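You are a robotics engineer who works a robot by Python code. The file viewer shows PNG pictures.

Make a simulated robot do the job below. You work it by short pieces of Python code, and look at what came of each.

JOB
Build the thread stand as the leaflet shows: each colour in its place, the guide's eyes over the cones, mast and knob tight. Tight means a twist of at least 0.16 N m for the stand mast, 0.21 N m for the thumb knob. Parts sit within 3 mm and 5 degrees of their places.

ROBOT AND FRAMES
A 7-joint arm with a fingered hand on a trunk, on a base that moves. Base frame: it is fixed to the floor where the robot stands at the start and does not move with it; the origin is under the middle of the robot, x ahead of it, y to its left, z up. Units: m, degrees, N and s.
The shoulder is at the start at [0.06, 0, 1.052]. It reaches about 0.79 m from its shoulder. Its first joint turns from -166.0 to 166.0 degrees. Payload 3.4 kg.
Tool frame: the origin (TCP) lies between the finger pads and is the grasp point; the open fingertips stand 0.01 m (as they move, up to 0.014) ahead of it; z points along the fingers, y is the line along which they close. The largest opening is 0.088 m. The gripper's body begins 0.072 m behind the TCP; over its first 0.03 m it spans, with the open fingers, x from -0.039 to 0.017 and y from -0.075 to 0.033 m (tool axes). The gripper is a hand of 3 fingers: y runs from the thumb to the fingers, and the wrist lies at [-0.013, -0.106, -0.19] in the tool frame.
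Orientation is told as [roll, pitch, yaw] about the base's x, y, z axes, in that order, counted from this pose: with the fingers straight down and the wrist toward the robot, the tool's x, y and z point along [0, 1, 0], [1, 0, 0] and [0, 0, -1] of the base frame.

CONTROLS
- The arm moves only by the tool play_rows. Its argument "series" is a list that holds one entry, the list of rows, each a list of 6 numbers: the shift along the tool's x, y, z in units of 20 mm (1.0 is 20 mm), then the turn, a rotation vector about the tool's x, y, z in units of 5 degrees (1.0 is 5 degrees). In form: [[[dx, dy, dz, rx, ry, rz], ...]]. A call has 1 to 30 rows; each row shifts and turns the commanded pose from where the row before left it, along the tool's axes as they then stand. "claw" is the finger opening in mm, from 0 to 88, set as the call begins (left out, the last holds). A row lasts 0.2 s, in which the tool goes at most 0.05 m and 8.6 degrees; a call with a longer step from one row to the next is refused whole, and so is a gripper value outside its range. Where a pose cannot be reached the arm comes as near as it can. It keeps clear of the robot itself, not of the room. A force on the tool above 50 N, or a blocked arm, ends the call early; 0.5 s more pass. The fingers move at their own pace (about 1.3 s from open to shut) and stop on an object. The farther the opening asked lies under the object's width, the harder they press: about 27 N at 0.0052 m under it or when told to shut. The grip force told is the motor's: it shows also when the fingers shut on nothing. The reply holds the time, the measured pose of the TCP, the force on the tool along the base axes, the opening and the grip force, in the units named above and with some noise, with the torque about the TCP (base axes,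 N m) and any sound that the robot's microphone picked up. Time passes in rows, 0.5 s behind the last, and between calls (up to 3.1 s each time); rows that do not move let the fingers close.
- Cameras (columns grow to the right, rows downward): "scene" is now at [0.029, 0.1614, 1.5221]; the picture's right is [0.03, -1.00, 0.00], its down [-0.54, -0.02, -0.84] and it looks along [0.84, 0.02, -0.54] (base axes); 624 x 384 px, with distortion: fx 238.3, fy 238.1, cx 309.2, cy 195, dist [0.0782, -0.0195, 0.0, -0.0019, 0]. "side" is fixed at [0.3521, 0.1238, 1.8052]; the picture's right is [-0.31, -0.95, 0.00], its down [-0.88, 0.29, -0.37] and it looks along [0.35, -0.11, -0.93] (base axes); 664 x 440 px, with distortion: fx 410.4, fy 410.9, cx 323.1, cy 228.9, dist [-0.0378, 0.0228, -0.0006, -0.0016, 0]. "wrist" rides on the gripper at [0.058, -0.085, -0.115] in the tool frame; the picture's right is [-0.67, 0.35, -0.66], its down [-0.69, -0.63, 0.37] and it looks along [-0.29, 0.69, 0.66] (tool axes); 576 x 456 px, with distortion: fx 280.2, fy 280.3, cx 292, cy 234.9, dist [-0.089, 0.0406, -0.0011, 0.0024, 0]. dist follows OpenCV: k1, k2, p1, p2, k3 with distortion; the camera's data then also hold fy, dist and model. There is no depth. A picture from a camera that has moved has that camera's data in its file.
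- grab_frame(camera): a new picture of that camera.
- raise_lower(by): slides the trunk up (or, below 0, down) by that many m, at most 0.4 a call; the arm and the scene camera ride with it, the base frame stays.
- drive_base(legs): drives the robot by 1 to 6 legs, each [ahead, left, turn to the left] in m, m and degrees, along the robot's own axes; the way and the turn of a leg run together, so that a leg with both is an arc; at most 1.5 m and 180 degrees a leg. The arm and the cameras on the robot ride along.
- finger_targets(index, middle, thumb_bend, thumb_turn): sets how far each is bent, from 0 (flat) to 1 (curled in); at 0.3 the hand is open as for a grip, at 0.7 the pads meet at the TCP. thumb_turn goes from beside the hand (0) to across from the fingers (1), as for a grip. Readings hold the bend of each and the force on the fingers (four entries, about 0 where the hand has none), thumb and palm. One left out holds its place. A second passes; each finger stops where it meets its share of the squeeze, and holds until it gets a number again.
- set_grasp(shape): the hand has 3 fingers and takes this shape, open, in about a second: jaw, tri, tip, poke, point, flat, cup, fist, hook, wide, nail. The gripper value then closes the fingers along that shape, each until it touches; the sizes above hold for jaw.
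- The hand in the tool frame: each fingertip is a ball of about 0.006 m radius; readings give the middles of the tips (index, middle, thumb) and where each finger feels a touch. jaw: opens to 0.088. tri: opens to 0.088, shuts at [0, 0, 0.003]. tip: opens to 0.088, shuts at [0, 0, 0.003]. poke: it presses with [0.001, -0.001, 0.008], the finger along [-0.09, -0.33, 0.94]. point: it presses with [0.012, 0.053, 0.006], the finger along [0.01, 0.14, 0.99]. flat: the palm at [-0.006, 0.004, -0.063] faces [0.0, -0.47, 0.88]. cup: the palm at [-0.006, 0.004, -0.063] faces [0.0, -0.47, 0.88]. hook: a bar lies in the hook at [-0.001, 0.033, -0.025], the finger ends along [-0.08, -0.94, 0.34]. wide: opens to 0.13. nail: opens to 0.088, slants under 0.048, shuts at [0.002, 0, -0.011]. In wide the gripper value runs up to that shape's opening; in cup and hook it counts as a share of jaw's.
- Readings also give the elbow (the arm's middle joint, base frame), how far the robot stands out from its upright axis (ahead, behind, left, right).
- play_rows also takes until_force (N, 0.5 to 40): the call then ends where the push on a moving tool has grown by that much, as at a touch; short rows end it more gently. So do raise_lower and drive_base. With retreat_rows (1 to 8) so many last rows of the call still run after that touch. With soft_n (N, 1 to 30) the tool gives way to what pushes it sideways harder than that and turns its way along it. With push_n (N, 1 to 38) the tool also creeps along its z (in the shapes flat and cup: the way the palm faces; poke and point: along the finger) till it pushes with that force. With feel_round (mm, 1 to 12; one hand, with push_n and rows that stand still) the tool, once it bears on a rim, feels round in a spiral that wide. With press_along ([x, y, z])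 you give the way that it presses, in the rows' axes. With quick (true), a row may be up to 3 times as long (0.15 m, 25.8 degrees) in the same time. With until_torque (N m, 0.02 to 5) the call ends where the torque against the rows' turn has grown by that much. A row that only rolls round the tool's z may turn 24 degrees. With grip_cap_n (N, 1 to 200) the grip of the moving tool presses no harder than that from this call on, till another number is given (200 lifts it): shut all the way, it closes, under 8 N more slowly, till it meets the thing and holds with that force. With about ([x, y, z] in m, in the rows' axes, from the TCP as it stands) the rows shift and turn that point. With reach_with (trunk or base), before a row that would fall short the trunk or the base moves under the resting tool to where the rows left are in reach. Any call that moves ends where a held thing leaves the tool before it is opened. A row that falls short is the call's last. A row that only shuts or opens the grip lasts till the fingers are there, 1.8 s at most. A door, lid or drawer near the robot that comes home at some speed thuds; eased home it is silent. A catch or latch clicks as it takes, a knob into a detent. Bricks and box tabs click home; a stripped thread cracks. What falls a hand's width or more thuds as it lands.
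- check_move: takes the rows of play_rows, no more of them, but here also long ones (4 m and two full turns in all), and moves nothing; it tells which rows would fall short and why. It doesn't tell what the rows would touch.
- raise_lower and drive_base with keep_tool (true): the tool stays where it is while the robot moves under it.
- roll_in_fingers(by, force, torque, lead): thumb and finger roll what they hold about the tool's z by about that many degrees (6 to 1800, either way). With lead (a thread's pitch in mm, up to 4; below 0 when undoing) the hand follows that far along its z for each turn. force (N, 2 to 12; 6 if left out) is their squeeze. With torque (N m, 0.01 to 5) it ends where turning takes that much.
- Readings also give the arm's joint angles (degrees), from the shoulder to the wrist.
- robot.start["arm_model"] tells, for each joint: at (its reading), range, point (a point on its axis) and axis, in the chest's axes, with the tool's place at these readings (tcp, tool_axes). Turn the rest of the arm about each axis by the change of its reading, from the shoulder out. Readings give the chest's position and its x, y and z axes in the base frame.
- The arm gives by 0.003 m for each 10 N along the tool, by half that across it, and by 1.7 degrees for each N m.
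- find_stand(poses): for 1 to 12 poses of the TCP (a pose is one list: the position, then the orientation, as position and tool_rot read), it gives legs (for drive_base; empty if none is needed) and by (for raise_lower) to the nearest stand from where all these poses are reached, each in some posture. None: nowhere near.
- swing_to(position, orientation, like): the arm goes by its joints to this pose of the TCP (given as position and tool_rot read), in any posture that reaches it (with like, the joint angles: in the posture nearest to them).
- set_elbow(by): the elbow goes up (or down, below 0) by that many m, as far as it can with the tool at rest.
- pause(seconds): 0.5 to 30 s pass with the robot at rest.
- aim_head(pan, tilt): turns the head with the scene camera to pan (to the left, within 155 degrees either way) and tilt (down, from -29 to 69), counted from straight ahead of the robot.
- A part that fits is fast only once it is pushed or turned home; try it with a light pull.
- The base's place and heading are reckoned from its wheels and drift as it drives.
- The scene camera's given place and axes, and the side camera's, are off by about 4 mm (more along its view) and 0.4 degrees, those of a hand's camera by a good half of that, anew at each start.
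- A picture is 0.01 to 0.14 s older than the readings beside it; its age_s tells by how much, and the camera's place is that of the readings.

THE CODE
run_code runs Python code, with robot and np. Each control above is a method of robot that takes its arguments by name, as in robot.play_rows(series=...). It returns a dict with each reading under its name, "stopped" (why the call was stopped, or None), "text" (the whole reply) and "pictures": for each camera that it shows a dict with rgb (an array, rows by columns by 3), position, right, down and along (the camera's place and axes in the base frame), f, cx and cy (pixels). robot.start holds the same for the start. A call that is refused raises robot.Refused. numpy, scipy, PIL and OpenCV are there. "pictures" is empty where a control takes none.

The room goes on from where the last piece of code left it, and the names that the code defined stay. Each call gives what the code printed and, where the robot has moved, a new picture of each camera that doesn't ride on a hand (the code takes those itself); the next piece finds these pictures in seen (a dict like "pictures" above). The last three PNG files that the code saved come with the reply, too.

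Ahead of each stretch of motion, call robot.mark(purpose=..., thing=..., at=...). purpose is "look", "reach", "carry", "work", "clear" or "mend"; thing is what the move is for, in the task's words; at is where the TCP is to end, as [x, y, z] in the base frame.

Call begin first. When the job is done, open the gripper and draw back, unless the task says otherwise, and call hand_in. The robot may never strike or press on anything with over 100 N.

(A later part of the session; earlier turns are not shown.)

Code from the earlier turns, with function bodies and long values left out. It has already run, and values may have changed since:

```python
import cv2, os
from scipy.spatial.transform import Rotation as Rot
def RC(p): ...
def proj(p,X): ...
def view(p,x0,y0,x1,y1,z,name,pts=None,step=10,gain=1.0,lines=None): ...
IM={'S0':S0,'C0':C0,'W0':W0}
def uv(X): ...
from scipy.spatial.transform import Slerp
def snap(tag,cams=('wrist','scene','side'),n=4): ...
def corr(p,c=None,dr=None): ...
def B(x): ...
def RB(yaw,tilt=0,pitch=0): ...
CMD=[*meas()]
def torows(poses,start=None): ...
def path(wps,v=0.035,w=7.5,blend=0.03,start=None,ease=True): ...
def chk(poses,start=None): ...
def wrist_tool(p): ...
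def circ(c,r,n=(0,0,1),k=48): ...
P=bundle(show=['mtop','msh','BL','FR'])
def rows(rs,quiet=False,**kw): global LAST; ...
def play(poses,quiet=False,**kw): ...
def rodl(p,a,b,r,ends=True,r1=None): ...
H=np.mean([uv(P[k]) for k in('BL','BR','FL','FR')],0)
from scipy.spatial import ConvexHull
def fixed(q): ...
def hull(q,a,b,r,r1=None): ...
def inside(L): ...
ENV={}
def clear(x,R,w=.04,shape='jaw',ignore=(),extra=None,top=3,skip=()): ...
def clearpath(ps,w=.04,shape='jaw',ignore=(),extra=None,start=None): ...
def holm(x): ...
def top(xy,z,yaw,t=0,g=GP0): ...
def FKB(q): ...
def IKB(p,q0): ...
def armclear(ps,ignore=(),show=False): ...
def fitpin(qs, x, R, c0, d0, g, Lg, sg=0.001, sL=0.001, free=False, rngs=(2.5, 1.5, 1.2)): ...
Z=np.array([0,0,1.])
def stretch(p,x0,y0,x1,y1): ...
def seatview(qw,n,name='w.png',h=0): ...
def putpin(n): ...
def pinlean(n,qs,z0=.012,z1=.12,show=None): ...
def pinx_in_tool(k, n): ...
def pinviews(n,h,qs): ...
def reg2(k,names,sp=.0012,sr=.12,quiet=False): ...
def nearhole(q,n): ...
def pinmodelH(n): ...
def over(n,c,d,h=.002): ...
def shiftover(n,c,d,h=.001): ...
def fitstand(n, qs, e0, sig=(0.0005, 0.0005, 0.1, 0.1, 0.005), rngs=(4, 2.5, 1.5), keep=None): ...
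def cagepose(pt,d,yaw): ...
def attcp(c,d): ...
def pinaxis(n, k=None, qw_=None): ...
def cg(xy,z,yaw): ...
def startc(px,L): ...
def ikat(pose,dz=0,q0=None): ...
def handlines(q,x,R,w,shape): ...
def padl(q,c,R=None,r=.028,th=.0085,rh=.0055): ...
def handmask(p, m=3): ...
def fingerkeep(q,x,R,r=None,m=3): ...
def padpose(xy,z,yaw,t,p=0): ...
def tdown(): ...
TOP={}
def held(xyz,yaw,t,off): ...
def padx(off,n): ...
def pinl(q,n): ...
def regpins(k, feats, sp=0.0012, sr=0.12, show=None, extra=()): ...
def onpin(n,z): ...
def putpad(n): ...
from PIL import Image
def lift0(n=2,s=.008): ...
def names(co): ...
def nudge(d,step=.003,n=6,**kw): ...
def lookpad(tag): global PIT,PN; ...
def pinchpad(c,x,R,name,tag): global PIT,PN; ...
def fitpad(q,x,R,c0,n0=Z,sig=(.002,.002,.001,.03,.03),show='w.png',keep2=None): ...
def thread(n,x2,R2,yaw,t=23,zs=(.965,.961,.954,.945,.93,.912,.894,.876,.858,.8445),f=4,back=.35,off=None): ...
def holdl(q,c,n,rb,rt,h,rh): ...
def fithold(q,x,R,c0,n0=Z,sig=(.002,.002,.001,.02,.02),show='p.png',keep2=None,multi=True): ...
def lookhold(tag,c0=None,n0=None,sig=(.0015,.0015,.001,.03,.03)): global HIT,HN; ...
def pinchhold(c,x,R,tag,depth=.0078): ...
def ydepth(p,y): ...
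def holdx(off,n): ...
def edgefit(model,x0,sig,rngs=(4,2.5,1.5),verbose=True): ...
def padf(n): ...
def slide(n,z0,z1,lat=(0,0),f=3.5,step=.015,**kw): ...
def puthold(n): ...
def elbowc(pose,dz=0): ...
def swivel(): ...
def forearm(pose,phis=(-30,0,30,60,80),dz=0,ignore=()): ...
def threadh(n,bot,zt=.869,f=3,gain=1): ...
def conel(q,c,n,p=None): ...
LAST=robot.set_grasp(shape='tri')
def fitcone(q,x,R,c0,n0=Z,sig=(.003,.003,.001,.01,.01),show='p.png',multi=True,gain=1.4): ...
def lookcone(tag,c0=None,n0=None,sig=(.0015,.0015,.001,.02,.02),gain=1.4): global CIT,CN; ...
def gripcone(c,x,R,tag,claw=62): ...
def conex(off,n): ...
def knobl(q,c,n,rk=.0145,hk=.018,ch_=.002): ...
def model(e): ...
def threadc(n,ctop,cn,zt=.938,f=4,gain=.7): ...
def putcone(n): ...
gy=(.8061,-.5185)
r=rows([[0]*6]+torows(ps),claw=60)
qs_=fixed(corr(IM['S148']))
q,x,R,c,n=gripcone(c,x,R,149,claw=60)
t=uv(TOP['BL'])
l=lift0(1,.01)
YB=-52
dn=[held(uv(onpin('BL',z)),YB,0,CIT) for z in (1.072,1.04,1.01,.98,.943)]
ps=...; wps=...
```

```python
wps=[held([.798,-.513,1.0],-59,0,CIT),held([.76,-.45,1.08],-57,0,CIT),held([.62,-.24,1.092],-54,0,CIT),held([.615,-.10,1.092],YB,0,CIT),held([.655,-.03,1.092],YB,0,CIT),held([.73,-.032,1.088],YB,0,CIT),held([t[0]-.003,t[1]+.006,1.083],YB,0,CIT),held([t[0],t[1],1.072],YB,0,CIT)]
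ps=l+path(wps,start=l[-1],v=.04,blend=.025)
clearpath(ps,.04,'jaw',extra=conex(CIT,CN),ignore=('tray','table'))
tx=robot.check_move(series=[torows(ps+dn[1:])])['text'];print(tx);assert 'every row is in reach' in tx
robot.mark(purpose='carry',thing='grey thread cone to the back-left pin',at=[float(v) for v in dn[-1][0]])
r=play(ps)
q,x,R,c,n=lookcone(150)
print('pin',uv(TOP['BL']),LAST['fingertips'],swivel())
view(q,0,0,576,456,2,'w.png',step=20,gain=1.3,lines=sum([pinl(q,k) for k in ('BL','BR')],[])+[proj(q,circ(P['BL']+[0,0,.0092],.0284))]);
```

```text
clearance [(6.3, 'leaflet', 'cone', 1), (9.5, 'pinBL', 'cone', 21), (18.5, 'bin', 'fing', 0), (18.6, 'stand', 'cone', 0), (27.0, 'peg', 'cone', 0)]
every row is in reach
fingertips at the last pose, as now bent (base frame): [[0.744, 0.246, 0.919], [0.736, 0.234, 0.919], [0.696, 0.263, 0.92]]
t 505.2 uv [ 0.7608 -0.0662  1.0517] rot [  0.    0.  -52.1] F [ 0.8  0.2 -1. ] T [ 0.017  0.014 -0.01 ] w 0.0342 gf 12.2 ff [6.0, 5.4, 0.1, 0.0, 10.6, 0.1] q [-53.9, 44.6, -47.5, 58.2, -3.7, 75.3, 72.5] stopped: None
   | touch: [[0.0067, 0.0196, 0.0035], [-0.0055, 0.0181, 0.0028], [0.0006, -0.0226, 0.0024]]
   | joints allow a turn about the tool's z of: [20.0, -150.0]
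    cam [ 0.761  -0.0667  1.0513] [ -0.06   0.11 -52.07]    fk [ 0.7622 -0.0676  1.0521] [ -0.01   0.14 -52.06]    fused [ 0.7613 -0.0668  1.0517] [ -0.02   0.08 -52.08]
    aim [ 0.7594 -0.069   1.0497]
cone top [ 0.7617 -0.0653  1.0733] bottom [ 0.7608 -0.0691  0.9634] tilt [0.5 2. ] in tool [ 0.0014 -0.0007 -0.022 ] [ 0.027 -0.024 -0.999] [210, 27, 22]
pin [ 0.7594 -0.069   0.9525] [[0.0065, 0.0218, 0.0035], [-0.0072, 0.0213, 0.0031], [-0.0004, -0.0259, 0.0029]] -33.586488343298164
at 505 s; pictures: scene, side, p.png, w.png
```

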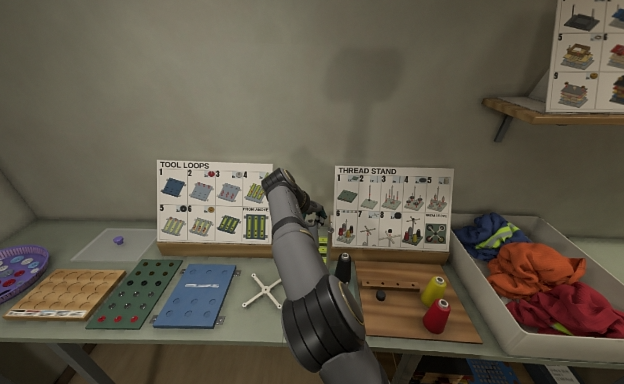

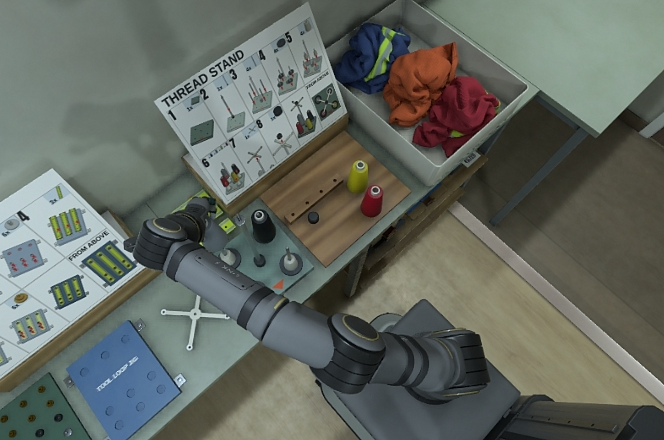

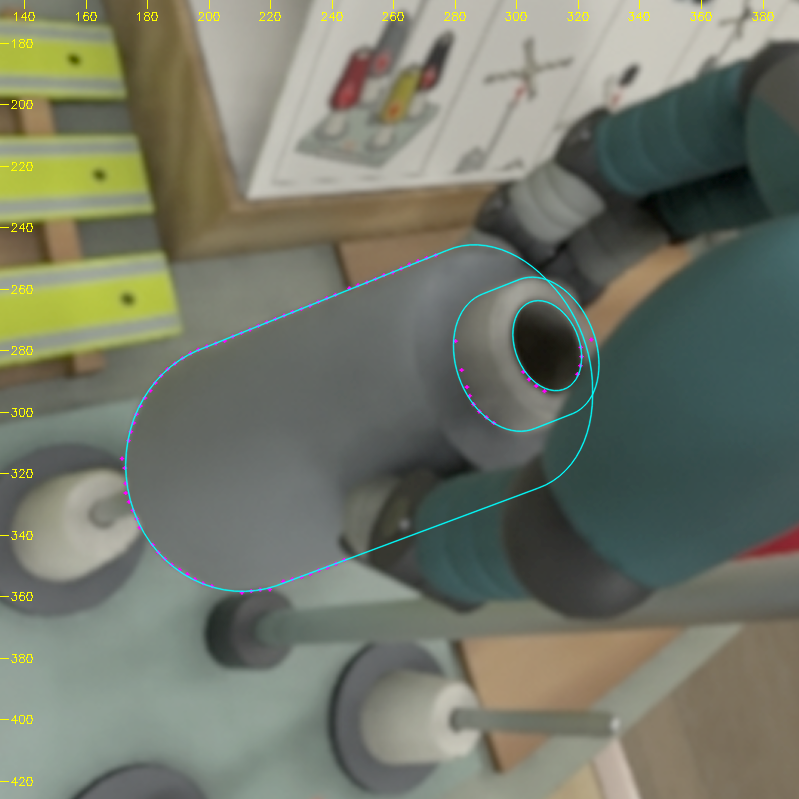

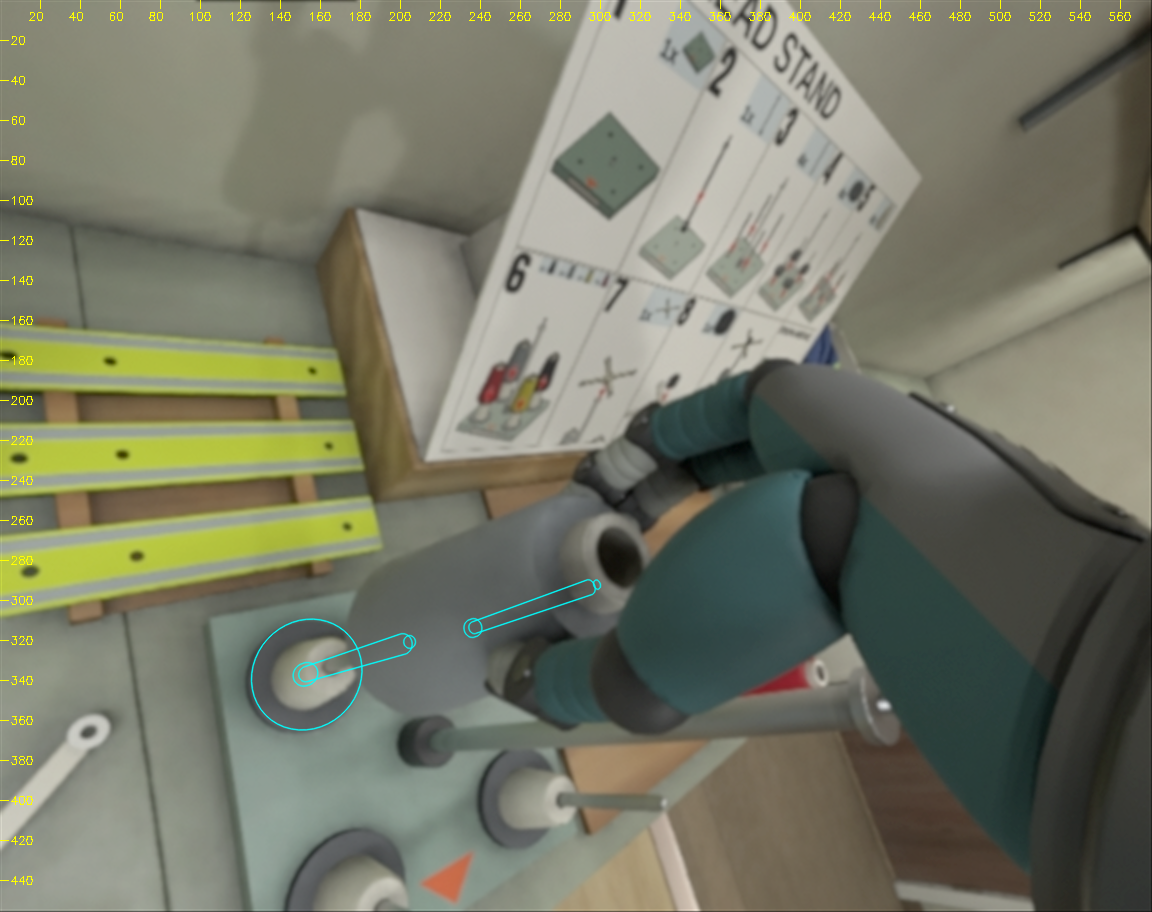

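```python
r=threadc('BL',c,n,zt=.937,gain=.5)
q,x,R,c,n=lookcone(151)
print('pin',uv(TOP['BL']))
```

```text
corr [-0.0006 -0.0004  0.    ] gap 0.010817875469029348
t 511.3 uv [ 0.7595 -0.067   0.9226] rot [ -0.1   0.1 -51.9] F [0.7 0.9 0.3] T [ 0.001 -0.022  0.01 ] w 0.0329 gf 11.9 ff [5.6, 5.3, 0.0, 0.0, 10.1, 0.0] q [-56.7, 51.5, -44.9, 73.2, -3.1, 57.4, 80.9] stopped: stopped in row 9: the force on the tool changed by as much as was asked; the commanded pose now lies on the row's line, as far along as the tool got
   | touch: [[0.0065, 0.0192, 0.004], [-0.006, 0.0176, 0.0039], [0.0013, -0.021, 0.0024]]
   | joints allow a turn about the tool's z of: [40.0, -160.0]
   | stopped in row 9: the force on the tool changed by as much as was asked; the commanded pose now lies on the row's line, as far along as the tool got
    cam [ 0.759  -0.0669  0.9212] [ -0.09   0.15 -51.93]    fk [ 0.7605 -0.0675  0.9224] [ -0.02   0.12 -51.94]    fused [ 0.7597 -0.0671  0.9221] [ -0.07   0.12 -51.93]
    aim [ 0.7607 -0.0673  0.9154]
cone top [ 0.7597 -0.0659  0.9431] bottom [ 0.7595 -0.0671  0.8331] tilt [0.1 0.6] in tool [ 0.0011 -0.0004 -0.022 ] [ 0.006 -0.01  -1.   ] [214, 23, 21]
pin [ 0.7594 -0.069   0.9525]
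at 511 s; pictures: scene, side, p.png
```

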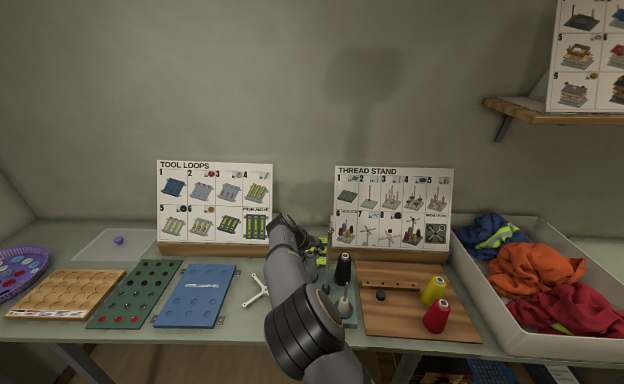

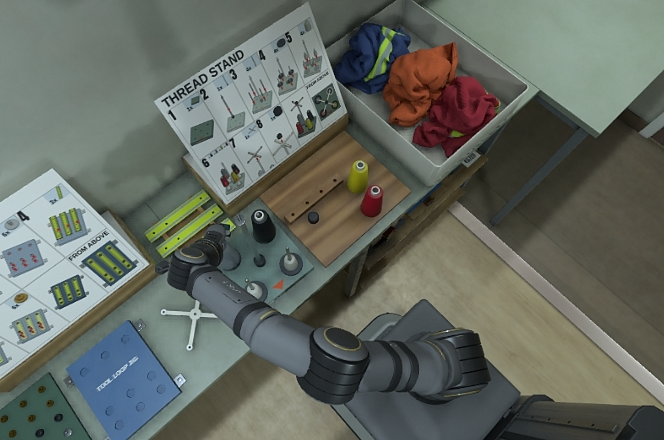

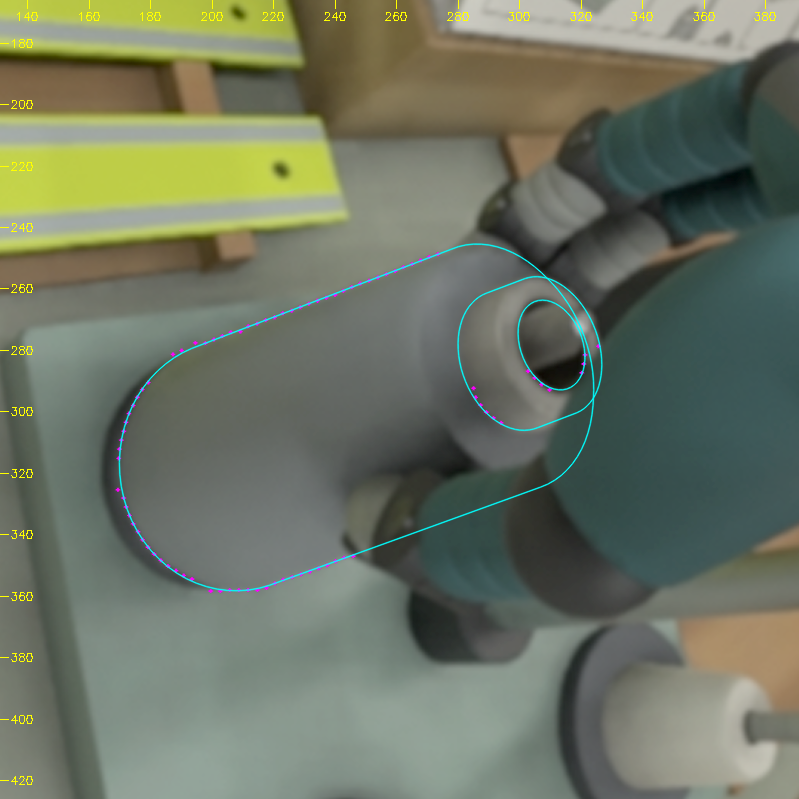

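```python
putcone('BL')
def okpath(ps):
    tx=robot.check_move(series=[torows(ps)])['text'];print(len(ps),tx.split('\n')[0]);return 'every row is in reach' in tx
def minclear(ps,w,shape,ignore=(),extra=None,start=None):
    best={};prev=start or CMD
    for i,p in enumerate(ps):
        for t_ in(.5,1):
            x=prev[0]+(p[0]-prev[0])*t_;R=Slerp([0,1],Rot.from_matrix([prev[1],p[1]]))(t_).as_matrix()
            for d,n,part in clear(x,R,w,shape,ignore,extra,top=5):
                if n not in best or d<best[n][0]: best[n]=(d,n,part,i)
        prev=p
    b=sorted(best.values())[:5];print('clearance',b);return b[0][0]
xa,Ra=CMD
yl=(.7022,-.4585)
hov=top(yl,.925,-68)
wps=[(xa+B([0,0,.035]),Ra),(xa+B([-.012,.02,.062]),RB(-52)),top((.665,-.025),.99,-56),top((.61,-.09),.99,-60),top((.615,-.22),.985,-64),top((.695,-.44),.965,-68),top(yl,.945,-68),hov]
ps=path(wps,v=.043,w=8,blend=.025)
mc=minclear(ps,.06,'jaw');ok=okpath(ps)
print(clear(*top(yl,.894,-68),.06,'jaw',ignore=('yellow',)),forearm(hov))
if mc>7 and ok:
    robot.mark(purpose='reach',thing='yellow thread cone',at=[float(v) for v in top(yl,.894,-68)[0]])
    r=rows([[0]*6]+torows(ps),claw=60)
    snap(152)
    q=fixed(corr(IM['W152']));x,R=wrist_tool(IM['W152'])
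    c,n=fitcone(q,x,R,B([*yl,.9172]))
```

```text
clearance [(6.7, 'coneBL', 'tip', 1), (7.8, 'yellow', 'tip', 16), (15.8, 'pinBL', 'tip', 1), (27.2, 'pinFR', 'tip', 7), (30.6, 'mast', 'fing', 3)]
17 every row is in reach
[(35.0, 'red', 'thumb'), (68.1, 'peg', 'tip'), (72.4, 'rack', 'tip')] d0.423 -30:155red/j36 0:155red/j43 30:155red/j58 60:155red/j77 80:150red/j89
at 511 s; pictures: scene, side
```

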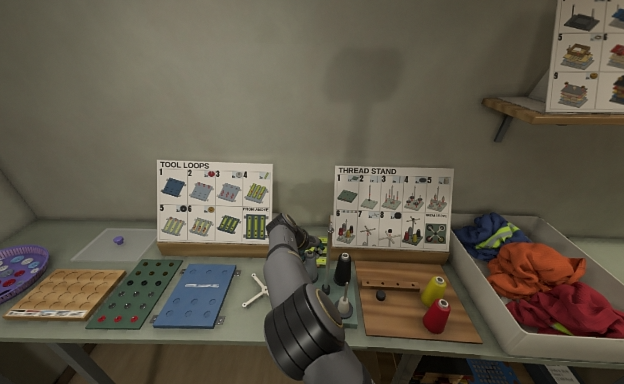

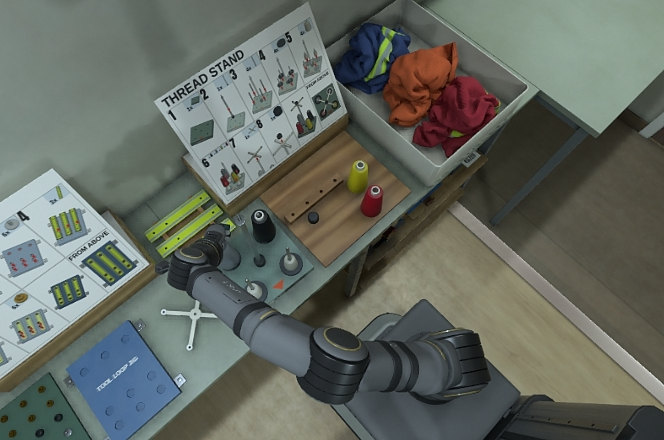

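```python
robot.mark(purpose='reach',thing='yellow thread cone',at=[float(v) for v in top(yl,.894,-68)[0]])
r=rows([[0]*6]+torows(ps),claw=60)
snap(152)
q=fixed(corr(IM['W152']));x,R=wrist_tool(IM['W152'])
c,n=fitcone(q,x,R,B([*yl,.9172]))
```

```text
t 516.4 uv [ 0.6997 -0.461   0.9222] rot [  0.1   0.1 -68.1] F [-0.  -0.1  0.3] T [ 0.026  0.01  -0.03 ] w 0.0622 gf 0.0 ff [0.0, 0.1, 0.0, 0.1, 0.1, 0.1] q [-19.5, 35.6, -47.8, 99.6, -4.8, 30.1, 55.3] stopped: None
   | joints allow a turn about the tool's z of: [90.0, -160.0]
    cam [ 0.7007 -0.4623  0.9247] [  0.05   0.1  -68.03]    fk [ 0.7038 -0.4606  0.9244] [  0.07   0.23 -68.1 ]    fused [ 0.7014 -0.4613  0.9238] [  0.07   0.14 -68.08]
cone top [ 0.6997 -0.4583  0.9172] bottom [ 0.6993 -0.4598  0.8072] tilt [0.2 0.8] in tool [ 0.0006 -0.0041  0.0075] [ 0.009 -0.013 -1.   ] [238, 119, 75]
at 516 s; pictures: scene, side, p.png
```

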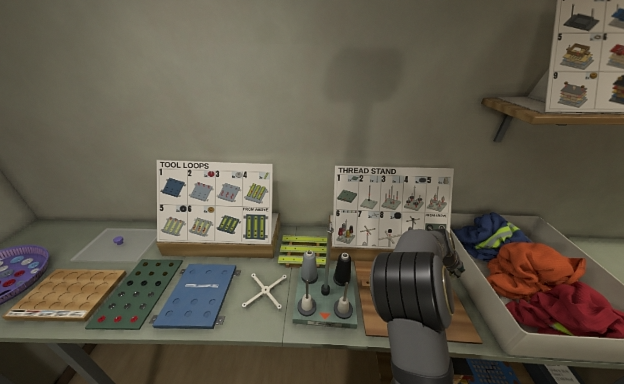

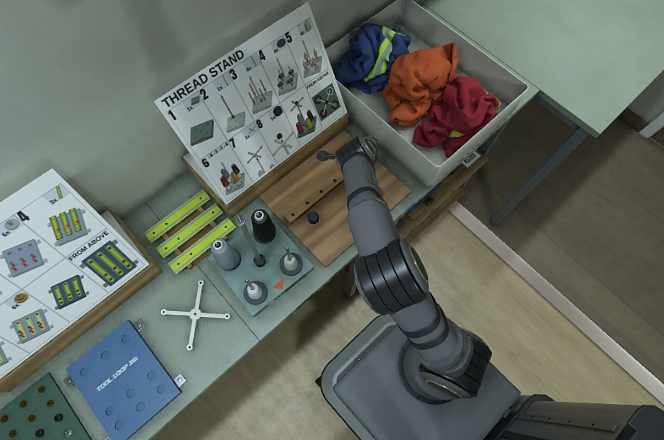

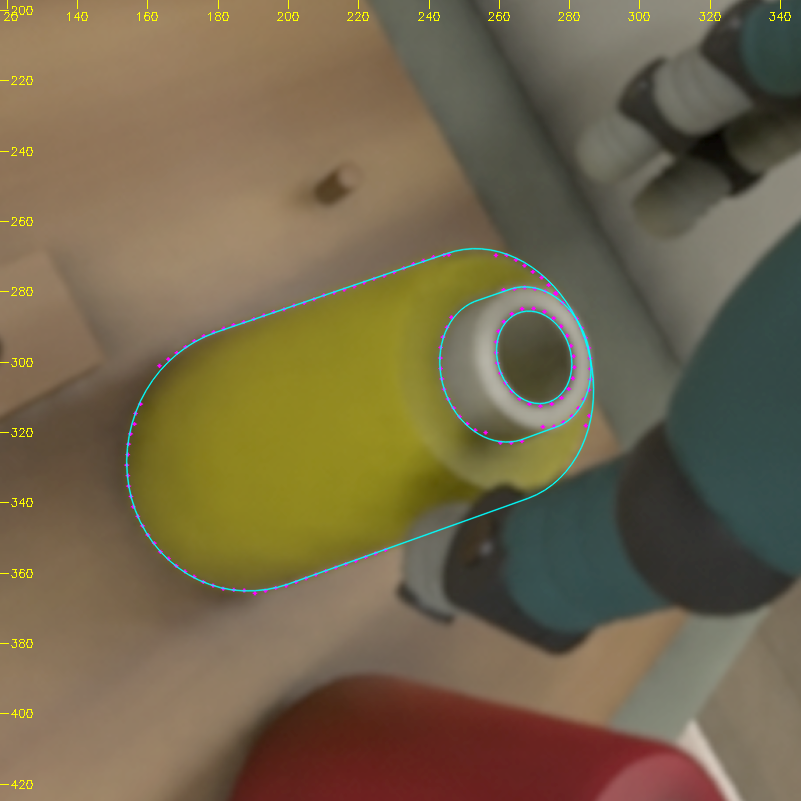

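```python
q,x,R,c,n=gripcone(c,x,R,153,claw=60)
ENV.pop('yellow',None)
t=uv(TOP['FR']);l=lift0(1,.01);YB=-60
wps=[held([.70,-.455,1.02],-67,0,CIT),held([.68,-.37,1.088],-64,0,CIT),held([.648,-.21,1.09],YB,0,CIT),held([t[0]-.001,t[1]-.006,1.084],YB,0,CIT),held([t[0],t[1],1.072],YB,0,CIT)]
ps=l+path(wps,start=l[-1],v=.038,blend=.025)
mc=minclear(ps,.04,'jaw',extra=conex(CIT,CN),ignore=('tray','table'))
dn=[held(uv(onpin('FR',z)),YB,0,CIT) for z in (1.072,1.04,1.01,.98,.943)]
mc2=minclear(dn,.062,'jaw',start=dn[0]);ok=okpath(ps+dn[1:])
if min(mc,mc2)>6 and ok and LAST['gripper_force']>7:
    robot.mark(purpose='carry',thing='yellow thread cone to the front-right pin',at=[float(v) for v in dn[-1][0]])
    r=play(ps)
    q,x,R,c,n=lookcone(154)
    print('pin',uv(TOP['FR']),swivel())
    view(q,0,0,576,456,2,'w.png',step=20,gain=1.3,lines=pinl(q,'FR')+[proj(q,circ(P['FR']+[0,0,.0092],.0284))]);
```

```text
corr [-0.0009  0.0041 -0.0295]
t 519.2 uv [ 0.7011 -0.4556  0.8947] rot [  0.1   0.1 -68.1] F [ 0.1  0.3 -0.5] T [-0.009  0.004 -0.02 ] w 0.0359 gf 9.0 ff [2.0, 3.1, 0.1, 0.0, 5.3, 0.0] q [-19.5, 39.1, -46.7, 101.1, -3.8, 26.2, 57.3] stopped: None
   | mean force: [-0.07, -0.07, -0.02]
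   | touch: [[0.0046, 0.019, 0.0034], [-0.0066, 0.0175, 0.0036], [-0.0001, -0.0234, 0.0027]]
   | joints allow a turn about the tool's z of: [90.0, -160.0]
    cam [ 0.7023 -0.4565  0.8944] [  0.19   0.05 -68.01]    fk [ 0.7038 -0.4554  0.8951] [  0.15   0.17 -68.09]    fused [ 0.7024 -0.4558  0.8948] [  0.14   0.11 -68.07]
[[0.0062, 0.022, 0.0023], [-0.007, 0.0217, 0.003], [0.0001, -0.0278, 0.0031]]
cone top [ 0.7005 -0.4558  0.9174] bottom [ 0.7004 -0.457   0.8074] tilt [0.1 0.6] in tool [-0.0013 -0.0014 -0.0229] [ 0.008 -0.011 -1.   ] [223, 41, 17]
clearance [(9.4, 'rack', 'cone', 0), (9.5, 'pinFR', 'cone', 13), (20.4, 'red', 'cone', 0), (37.7, 'peg', 'cone', 0), (42.1, 'mast', 'cone', 13)]
clearance [(18.6, 'pinFR', 'thumb', 4), (41.6, 'holdFR', 'tip', 4), (45.4, 'collar', 'cam', 3), (49.4, 'mast', 'cam', 2), (57.1, 'coneBR', 'fing', 4)]
18 every row is in reach
t 523.2 uv [ 0.6489 -0.1733  1.0499] rot [ -0.2  -0.1 -60.1] F [ 0.1  0.5 -0.7] T [-0.019  0.031 -0.01 ] w 0.0345 gf 11.9 ff [5.1, 6.1, 0.0, 0.0, 11.3, 0.0] q [-67.0, 8.1, -46.4, 103.4, -33.2, 68.8, 93.2] stopped: None
   | touch: [[0.0063, 0.0175, 0.0031], [-0.0071, 0.0183, 0.0026], [-0.0005, -0.0235, 0.0035]]
   | joints allow a turn about the tool's z of: [80.0, -210.0]
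    cam [ 0.6497 -0.1747  1.0486] [ -0.23  -0.02 -60.11]    fk [ 0.6509 -0.1743  1.0492] [ -0.26   0.02 -60.19]    fused [ 0.6499 -0.1741  1.0492] [ -0.23  -0.03 -60.14]
    aim [ 0.6514 -0.1739  1.0491]
cone top [ 0.6478 -0.1743  1.0711] bottom [ 0.6488 -0.176   0.9611] tilt [-0.5  0.9] in tool [-0.0016 -0.0013 -0.0225] [-0.004 -0.018 -1.   ] [207, 42, 14]
pin [ 0.6496 -0.1734  0.9525] -6.510021772992365
at 523 s; pictures: scene, side, p.png, w.png
```

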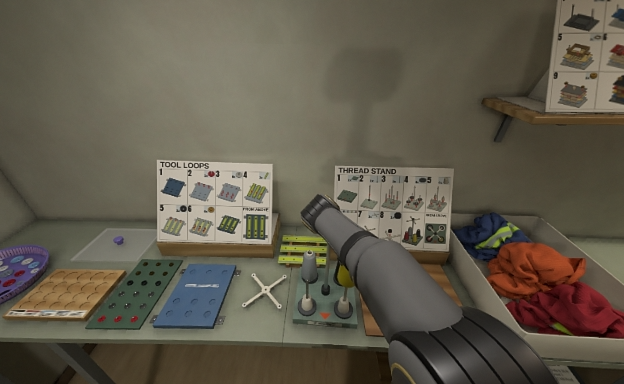

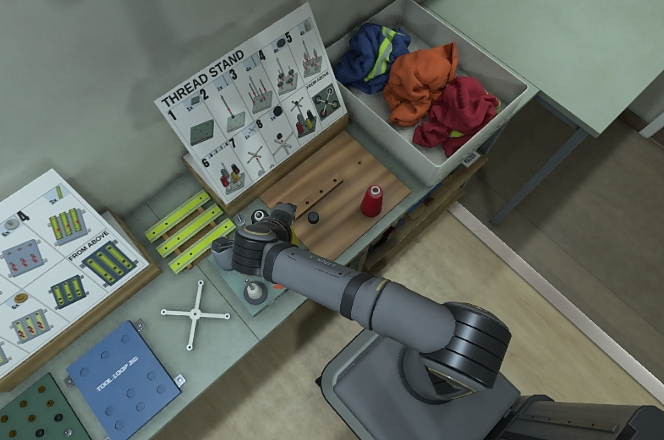

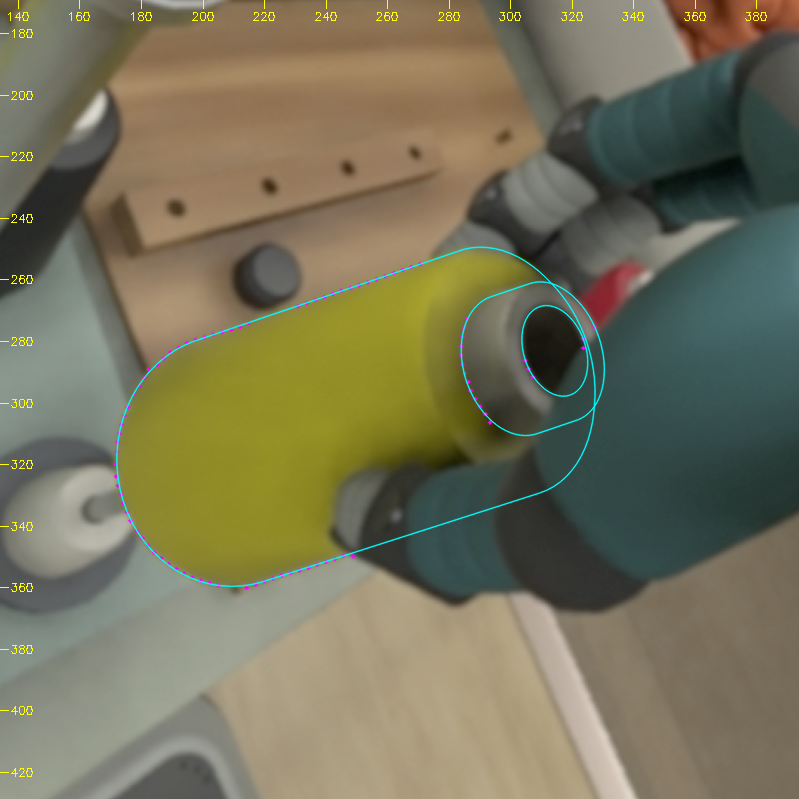

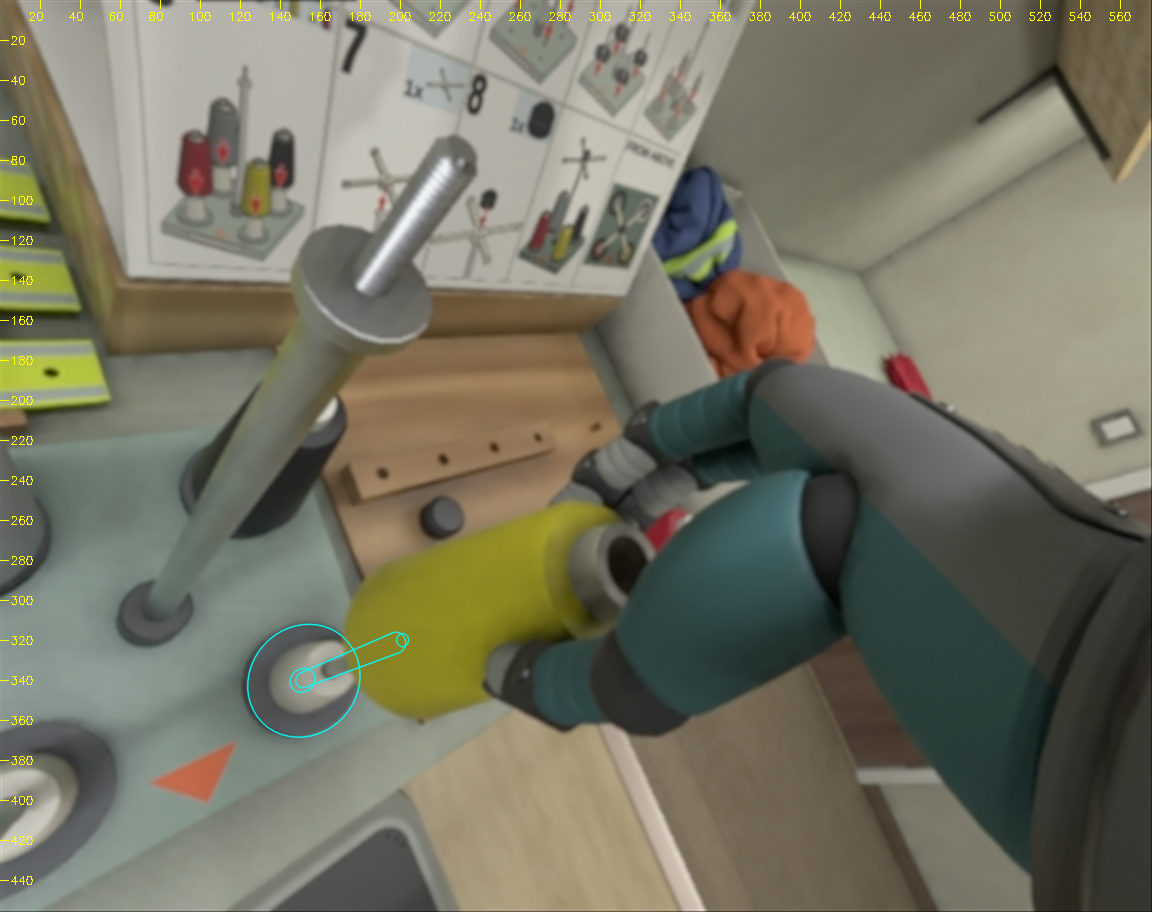

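```python
r=threadc('FR',c,n,zt=.937,gain=.5)
q,x,R,c,n=lookcone(155)
print('pin',uv(TOP['FR']))
```

```text
corr [0.0001 0.0011 0.    ] gap 0.008572463598641278
t 529.4 uv [ 0.6515 -0.1739  0.921 ] rot [ -0.2  -0.1 -60.1] F [-0.4  0.3  0.2] T [ 0.027 -0.012 -0.01 ] w 0.0345 gf 11.7 ff [4.3, 6.7, 0.0, 0.1, 11.1, 0.0] q [-64.3, 24.1, -45.8, 113.5, -27.2, 47.2, 100.5] stopped: stopped in row 9: the force on the tool changed by as much as was asked; the commanded pose now lies on the row's line, as far along as the tool got
   | touch: [[0.0055, 0.0182, 0.0038], [-0.0075, 0.0177, 0.0034], [-0.0014, -0.0226, 0.0033]]
   | joints allow a turn about the tool's z of: [130.0, -50.0]
   | stopped in row 9: the force on the tool changed by as much as was asked; the commanded pose now lies on the row's line, as far along as the tool got
    cam [ 0.6518 -0.174   0.9207] [ -0.31  -0.02 -60.01]    fk [ 0.6541 -0.1726  0.922 ] [ -0.18   0.   -60.1 ]    fused [ 0.6525 -0.1735  0.9212] [ -0.23  -0.04 -60.07]
    aim [ 0.65   -0.173   0.9151]
cone top [ 0.6494 -0.1735  0.9435] bottom [ 0.6487 -0.1757  0.8336] tilt [0.4 1.1] in tool [-0.0019 -0.0016 -0.0228] [ 0.01  -0.014 -1.   ] [217, 34, 14]
pin [ 0.6496 -0.1734  0.9525]
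at 529 s; pictures: scene, side, p.png
```

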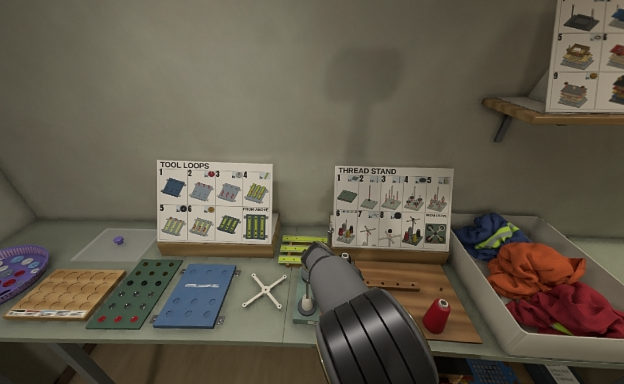

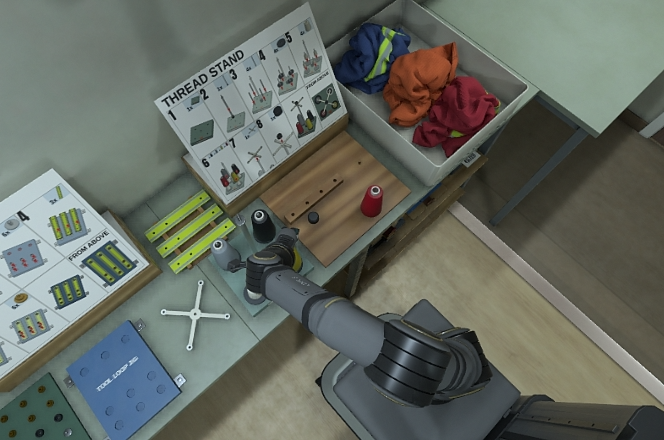

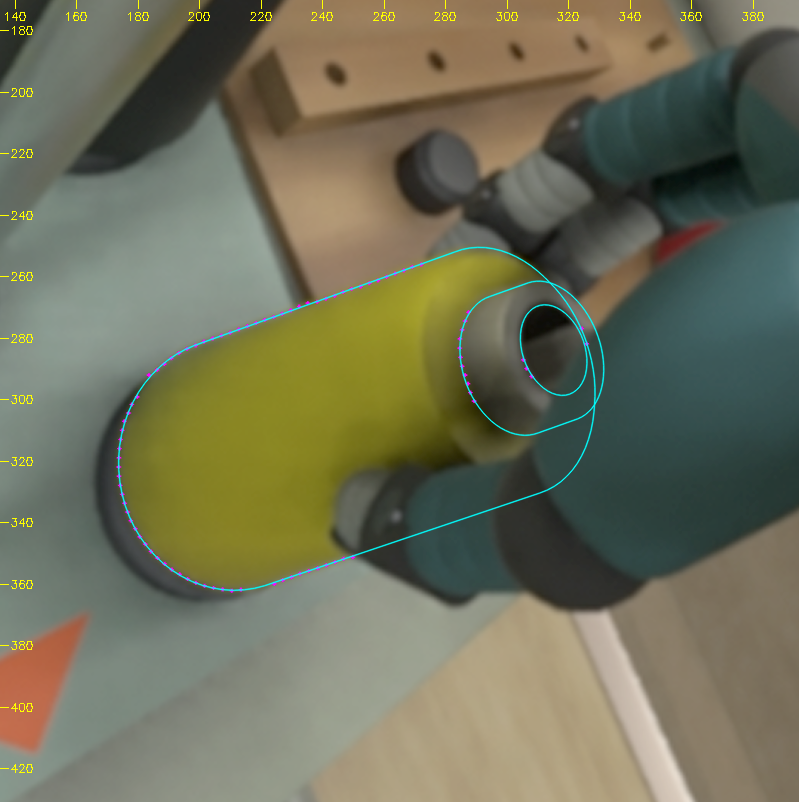

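```python
def coneoff(tag,pn,others,c,n,show='w.png'):
    p=IM[tag];q0=fixed(corr(p));x,R=wrist_tool(p);kp=fingerkeep(q0,x,R,dict(LAST,fingertips=[[.006,.022,.003],[-.007,.022,.003],[0,-.027,.003]],shape='tri'))
    ck=inside(conel(q0,c,n,[.0302,.021,.101,.0108,.1098,.007])[0]);kk=lambda u:kp(u) and ck(u)
    def mk(e):
        q=dict(q0);q['position']=q0['position']+B(e[:3]);Rr=RC(q0)@Rot.from_rotvec(B(e[3:])).as_matrix().T;q['right'],q['down'],q['along']=Rr;return q
    def model(e):
        q=mk(e);M=[(q,hull(q,P[k]+[0,0,.0012],P[k]+[0,0,.009],.0285),kk,.5) for k in [pn]+others]
        M+=[(q,L,kk,.3) for L in rodl(q,B([H[0],H[1],.87]),B([H[0],H[1],1.03]),.006,ends=False)]
        return M
    e,E=edgefit(model,np.zeros(6),np.r_[[.001]*3,[np.radians(.08)]*3],rngs=(3,2,1.2),verbose=False)
    q=mk(e);D=Rot.from_rotvec(B(e[3:])).as_matrix();x2=p['position']+B(e[:3])+D@(x-p['position'])
    c2,n2=fitcone(q,x2,D@R,c+B(e[:3]),Z,sig=(.002,.002,.001,.002,.002),show=None,multi=False)
    print(tag,'shift',(e[:3]*1e3).round(1),[len(a) for a in E],'cone top - pin base',((uv(c2)-uv(P[pn]))*1e3).round(1),'bottom',((uv(c2-n2*.11)-uv(P[pn]))*1e3).round(1))
    view(q,0,120,400,456,3,show,step=20,gain=1.4,lines=[m[1] for m in model(e)]+conel(q,c2,n2))
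coneoff('W155','FR',['FL'],c,n)
```

```text
cone top [ 0.6498 -0.1753  0.9422] bottom [ 0.6494 -0.1758  0.8322] tilt [0.2 0.3] in tool [-0.0029  0.0001 -0.0209] [ 0.002 -0.001 -1.   ] [215, 32, 11]
W155 shift [0.5 0.1 0.5] [97, 168, 271, 296] cone top - pin base [  2.7  -2.6 117.2] bottom [ 2.2 -3.1  7.2]
at 529 s; pictures: w.png
```

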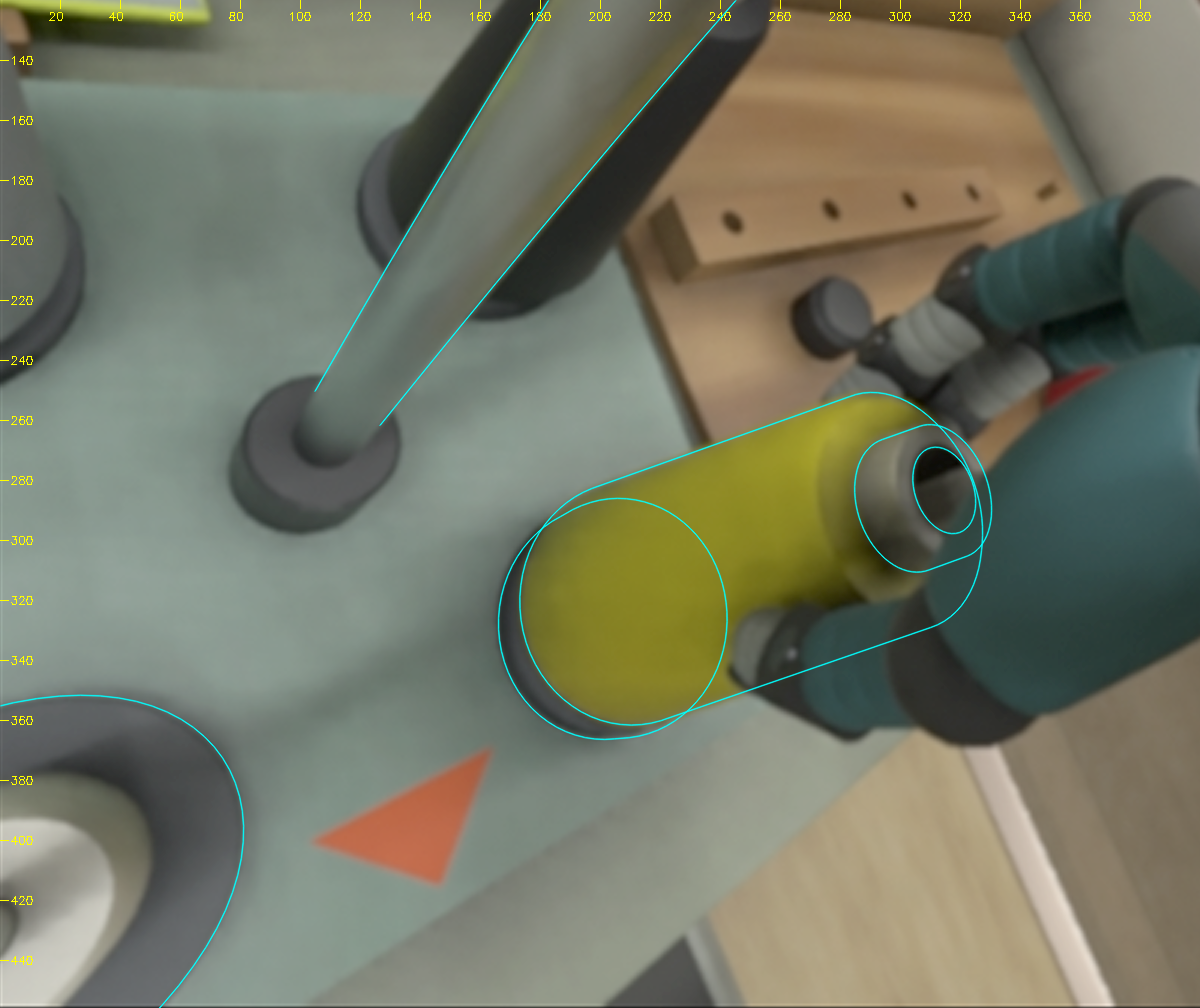

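```python
def conel2(q,b,n,p):
    r0,hb,rb,rt,ht,rs,hs,rc0,rc,hc,rh=p
    X=np.vstack([proj(q,circ(b+n*a,r_,n,90)) for a,r_ in ((0.0002,r0),(hb,rb),(ht,rt),(hs,rs))]);H_=X[ConvexHull(X).vertices]
    return [np.vstack([H_,H_[:1]]),hull(q,b+n*hs,b+n*hc,rc0,rc),proj(q,circ(b+n*hc,rh,n))]
p0=np.array([.0255,.004,.0292,.0201,.098,.018,.101,.0113,.0108,.1098,.007])
sets=[('W139',(.6261,-.4378),'tip',.042),('W139',(.7033,-.4605),'tip',.042),('W144',(.643,-.281),'tri',.088),('W148',(.8063,-.518),'tri',.06),('W152',(.6997,-.4585),'tri',.06),('W109',(.8061,-.5199),'tip',.066),('W153',(.7005,-.456),'tri',.036)]
QS=[]
for k,xy,sh,w_ in sets:
    q_=fixed(corr(IM[k]));x_,R_=wrist_tool(IM[k]);QS.append((q_,fingerkeep(q_,x_,R_,dict(fingertips=[[0,w_/2+.006,0],[0,0,0],[0,-w_/2-.006,0]],shape=sh)),B([*xy,.8077])))
def model(e):
    M=[];p=p0+e[:11]
    for i,(q_,kp,b0) in enumerate(QS):
        L=conel2(q_,b0+e[11+3*i:14+3*i],Z,p);i1=inside(L[1]);i0=inside(L[0])
        M+=[(q_,L[0],lambda u,kp=kp,i1=i1:kp(u) and i1(u),1),(q_,L[1],kp,1),(q_,L[2],kp,1)]
    return M
e,E=edgefit(model,np.zeros(11+3*len(QS)),np.r_[[.002,.002,.001,.001,.002,.001,.002,.001,.001,.002,.001],[.003,.003,.0008]*len(QS)],rngs=(3,2,1.2))
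CP2=p0+e[:11];print((CP2*1000).round(1));print([uv(QS[i][2]+e[11+3*i:14+3*i]) for i in range(len(QS))])
outs=[]
for i in (0,2,3,4):
    q_=QS[i][0];uc=proj(q_,QS[i][2]+Z*.06)[0];hh=.062/np.linalg.norm(QS[i][2]+Z*.08-q_['position'])*280
    outs.append(cv2.resize(view(q_,uc[0]-hh,uc[1]-hh,uc[0]+hh,uc[1]+hh,300/hh,None,lines=[m[1] for m in model(e)[3*i:3*i+3]],gain=1.4,step=20),(600,600)))
Image.fromarray(np.vstack([np.hstack(outs[:2]),np.hstack(outs[2:])])).save('w.png')
```

```text
edgefit [ 0.0014  0.0012 -0.0001  0.0003 -0.0009 -0.0008 -0.0002  0.0004 -0.     -0.0006  0.0003  0.0002 -0.0005  0.0007  0.0004 -0.0004  0.0007  0.0005  0.0001
 -0.0014  0.0002 -0.0006 -0.0001  0.0001 -0.0007 -0.0005 -0.0001  0.0006  0.0019  0.0001 -0.0003  0.    ] [(297, 0.16), (98, 0.1), (60, 0.3), (366, 0.17), (100, 0.12), (59, 0.31), (276, 0.26), (121, 0.23), (69, 0.12), (223, 0.17), (120, 0.17), (76, 0.11), (234, 0.18), (118, 0.15), (77, 0.26), (353, 0.18), (96, 0.22), (65, 0.43), (225, 0.2), (42, 0.27), (14, 0.15)]
[ 26.9   5.2  29.1  20.4  97.1  17.2 100.8  11.7  10.8 109.2   7.3]
[array([ 0.6261, -0.4383,  0.8084]), array([ 0.7035, -0.461 ,  0.8084]), array([ 0.6435, -0.2811,  0.8063]), array([ 0.8062, -0.5186,  0.8076]), array([ 0.6995, -0.4591,  0.8072]), array([ 0.8063, -0.5193,  0.8096]), array([ 0.7005, -0.4563,  0.8077])]
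at 529 s; pictures: w.png
```

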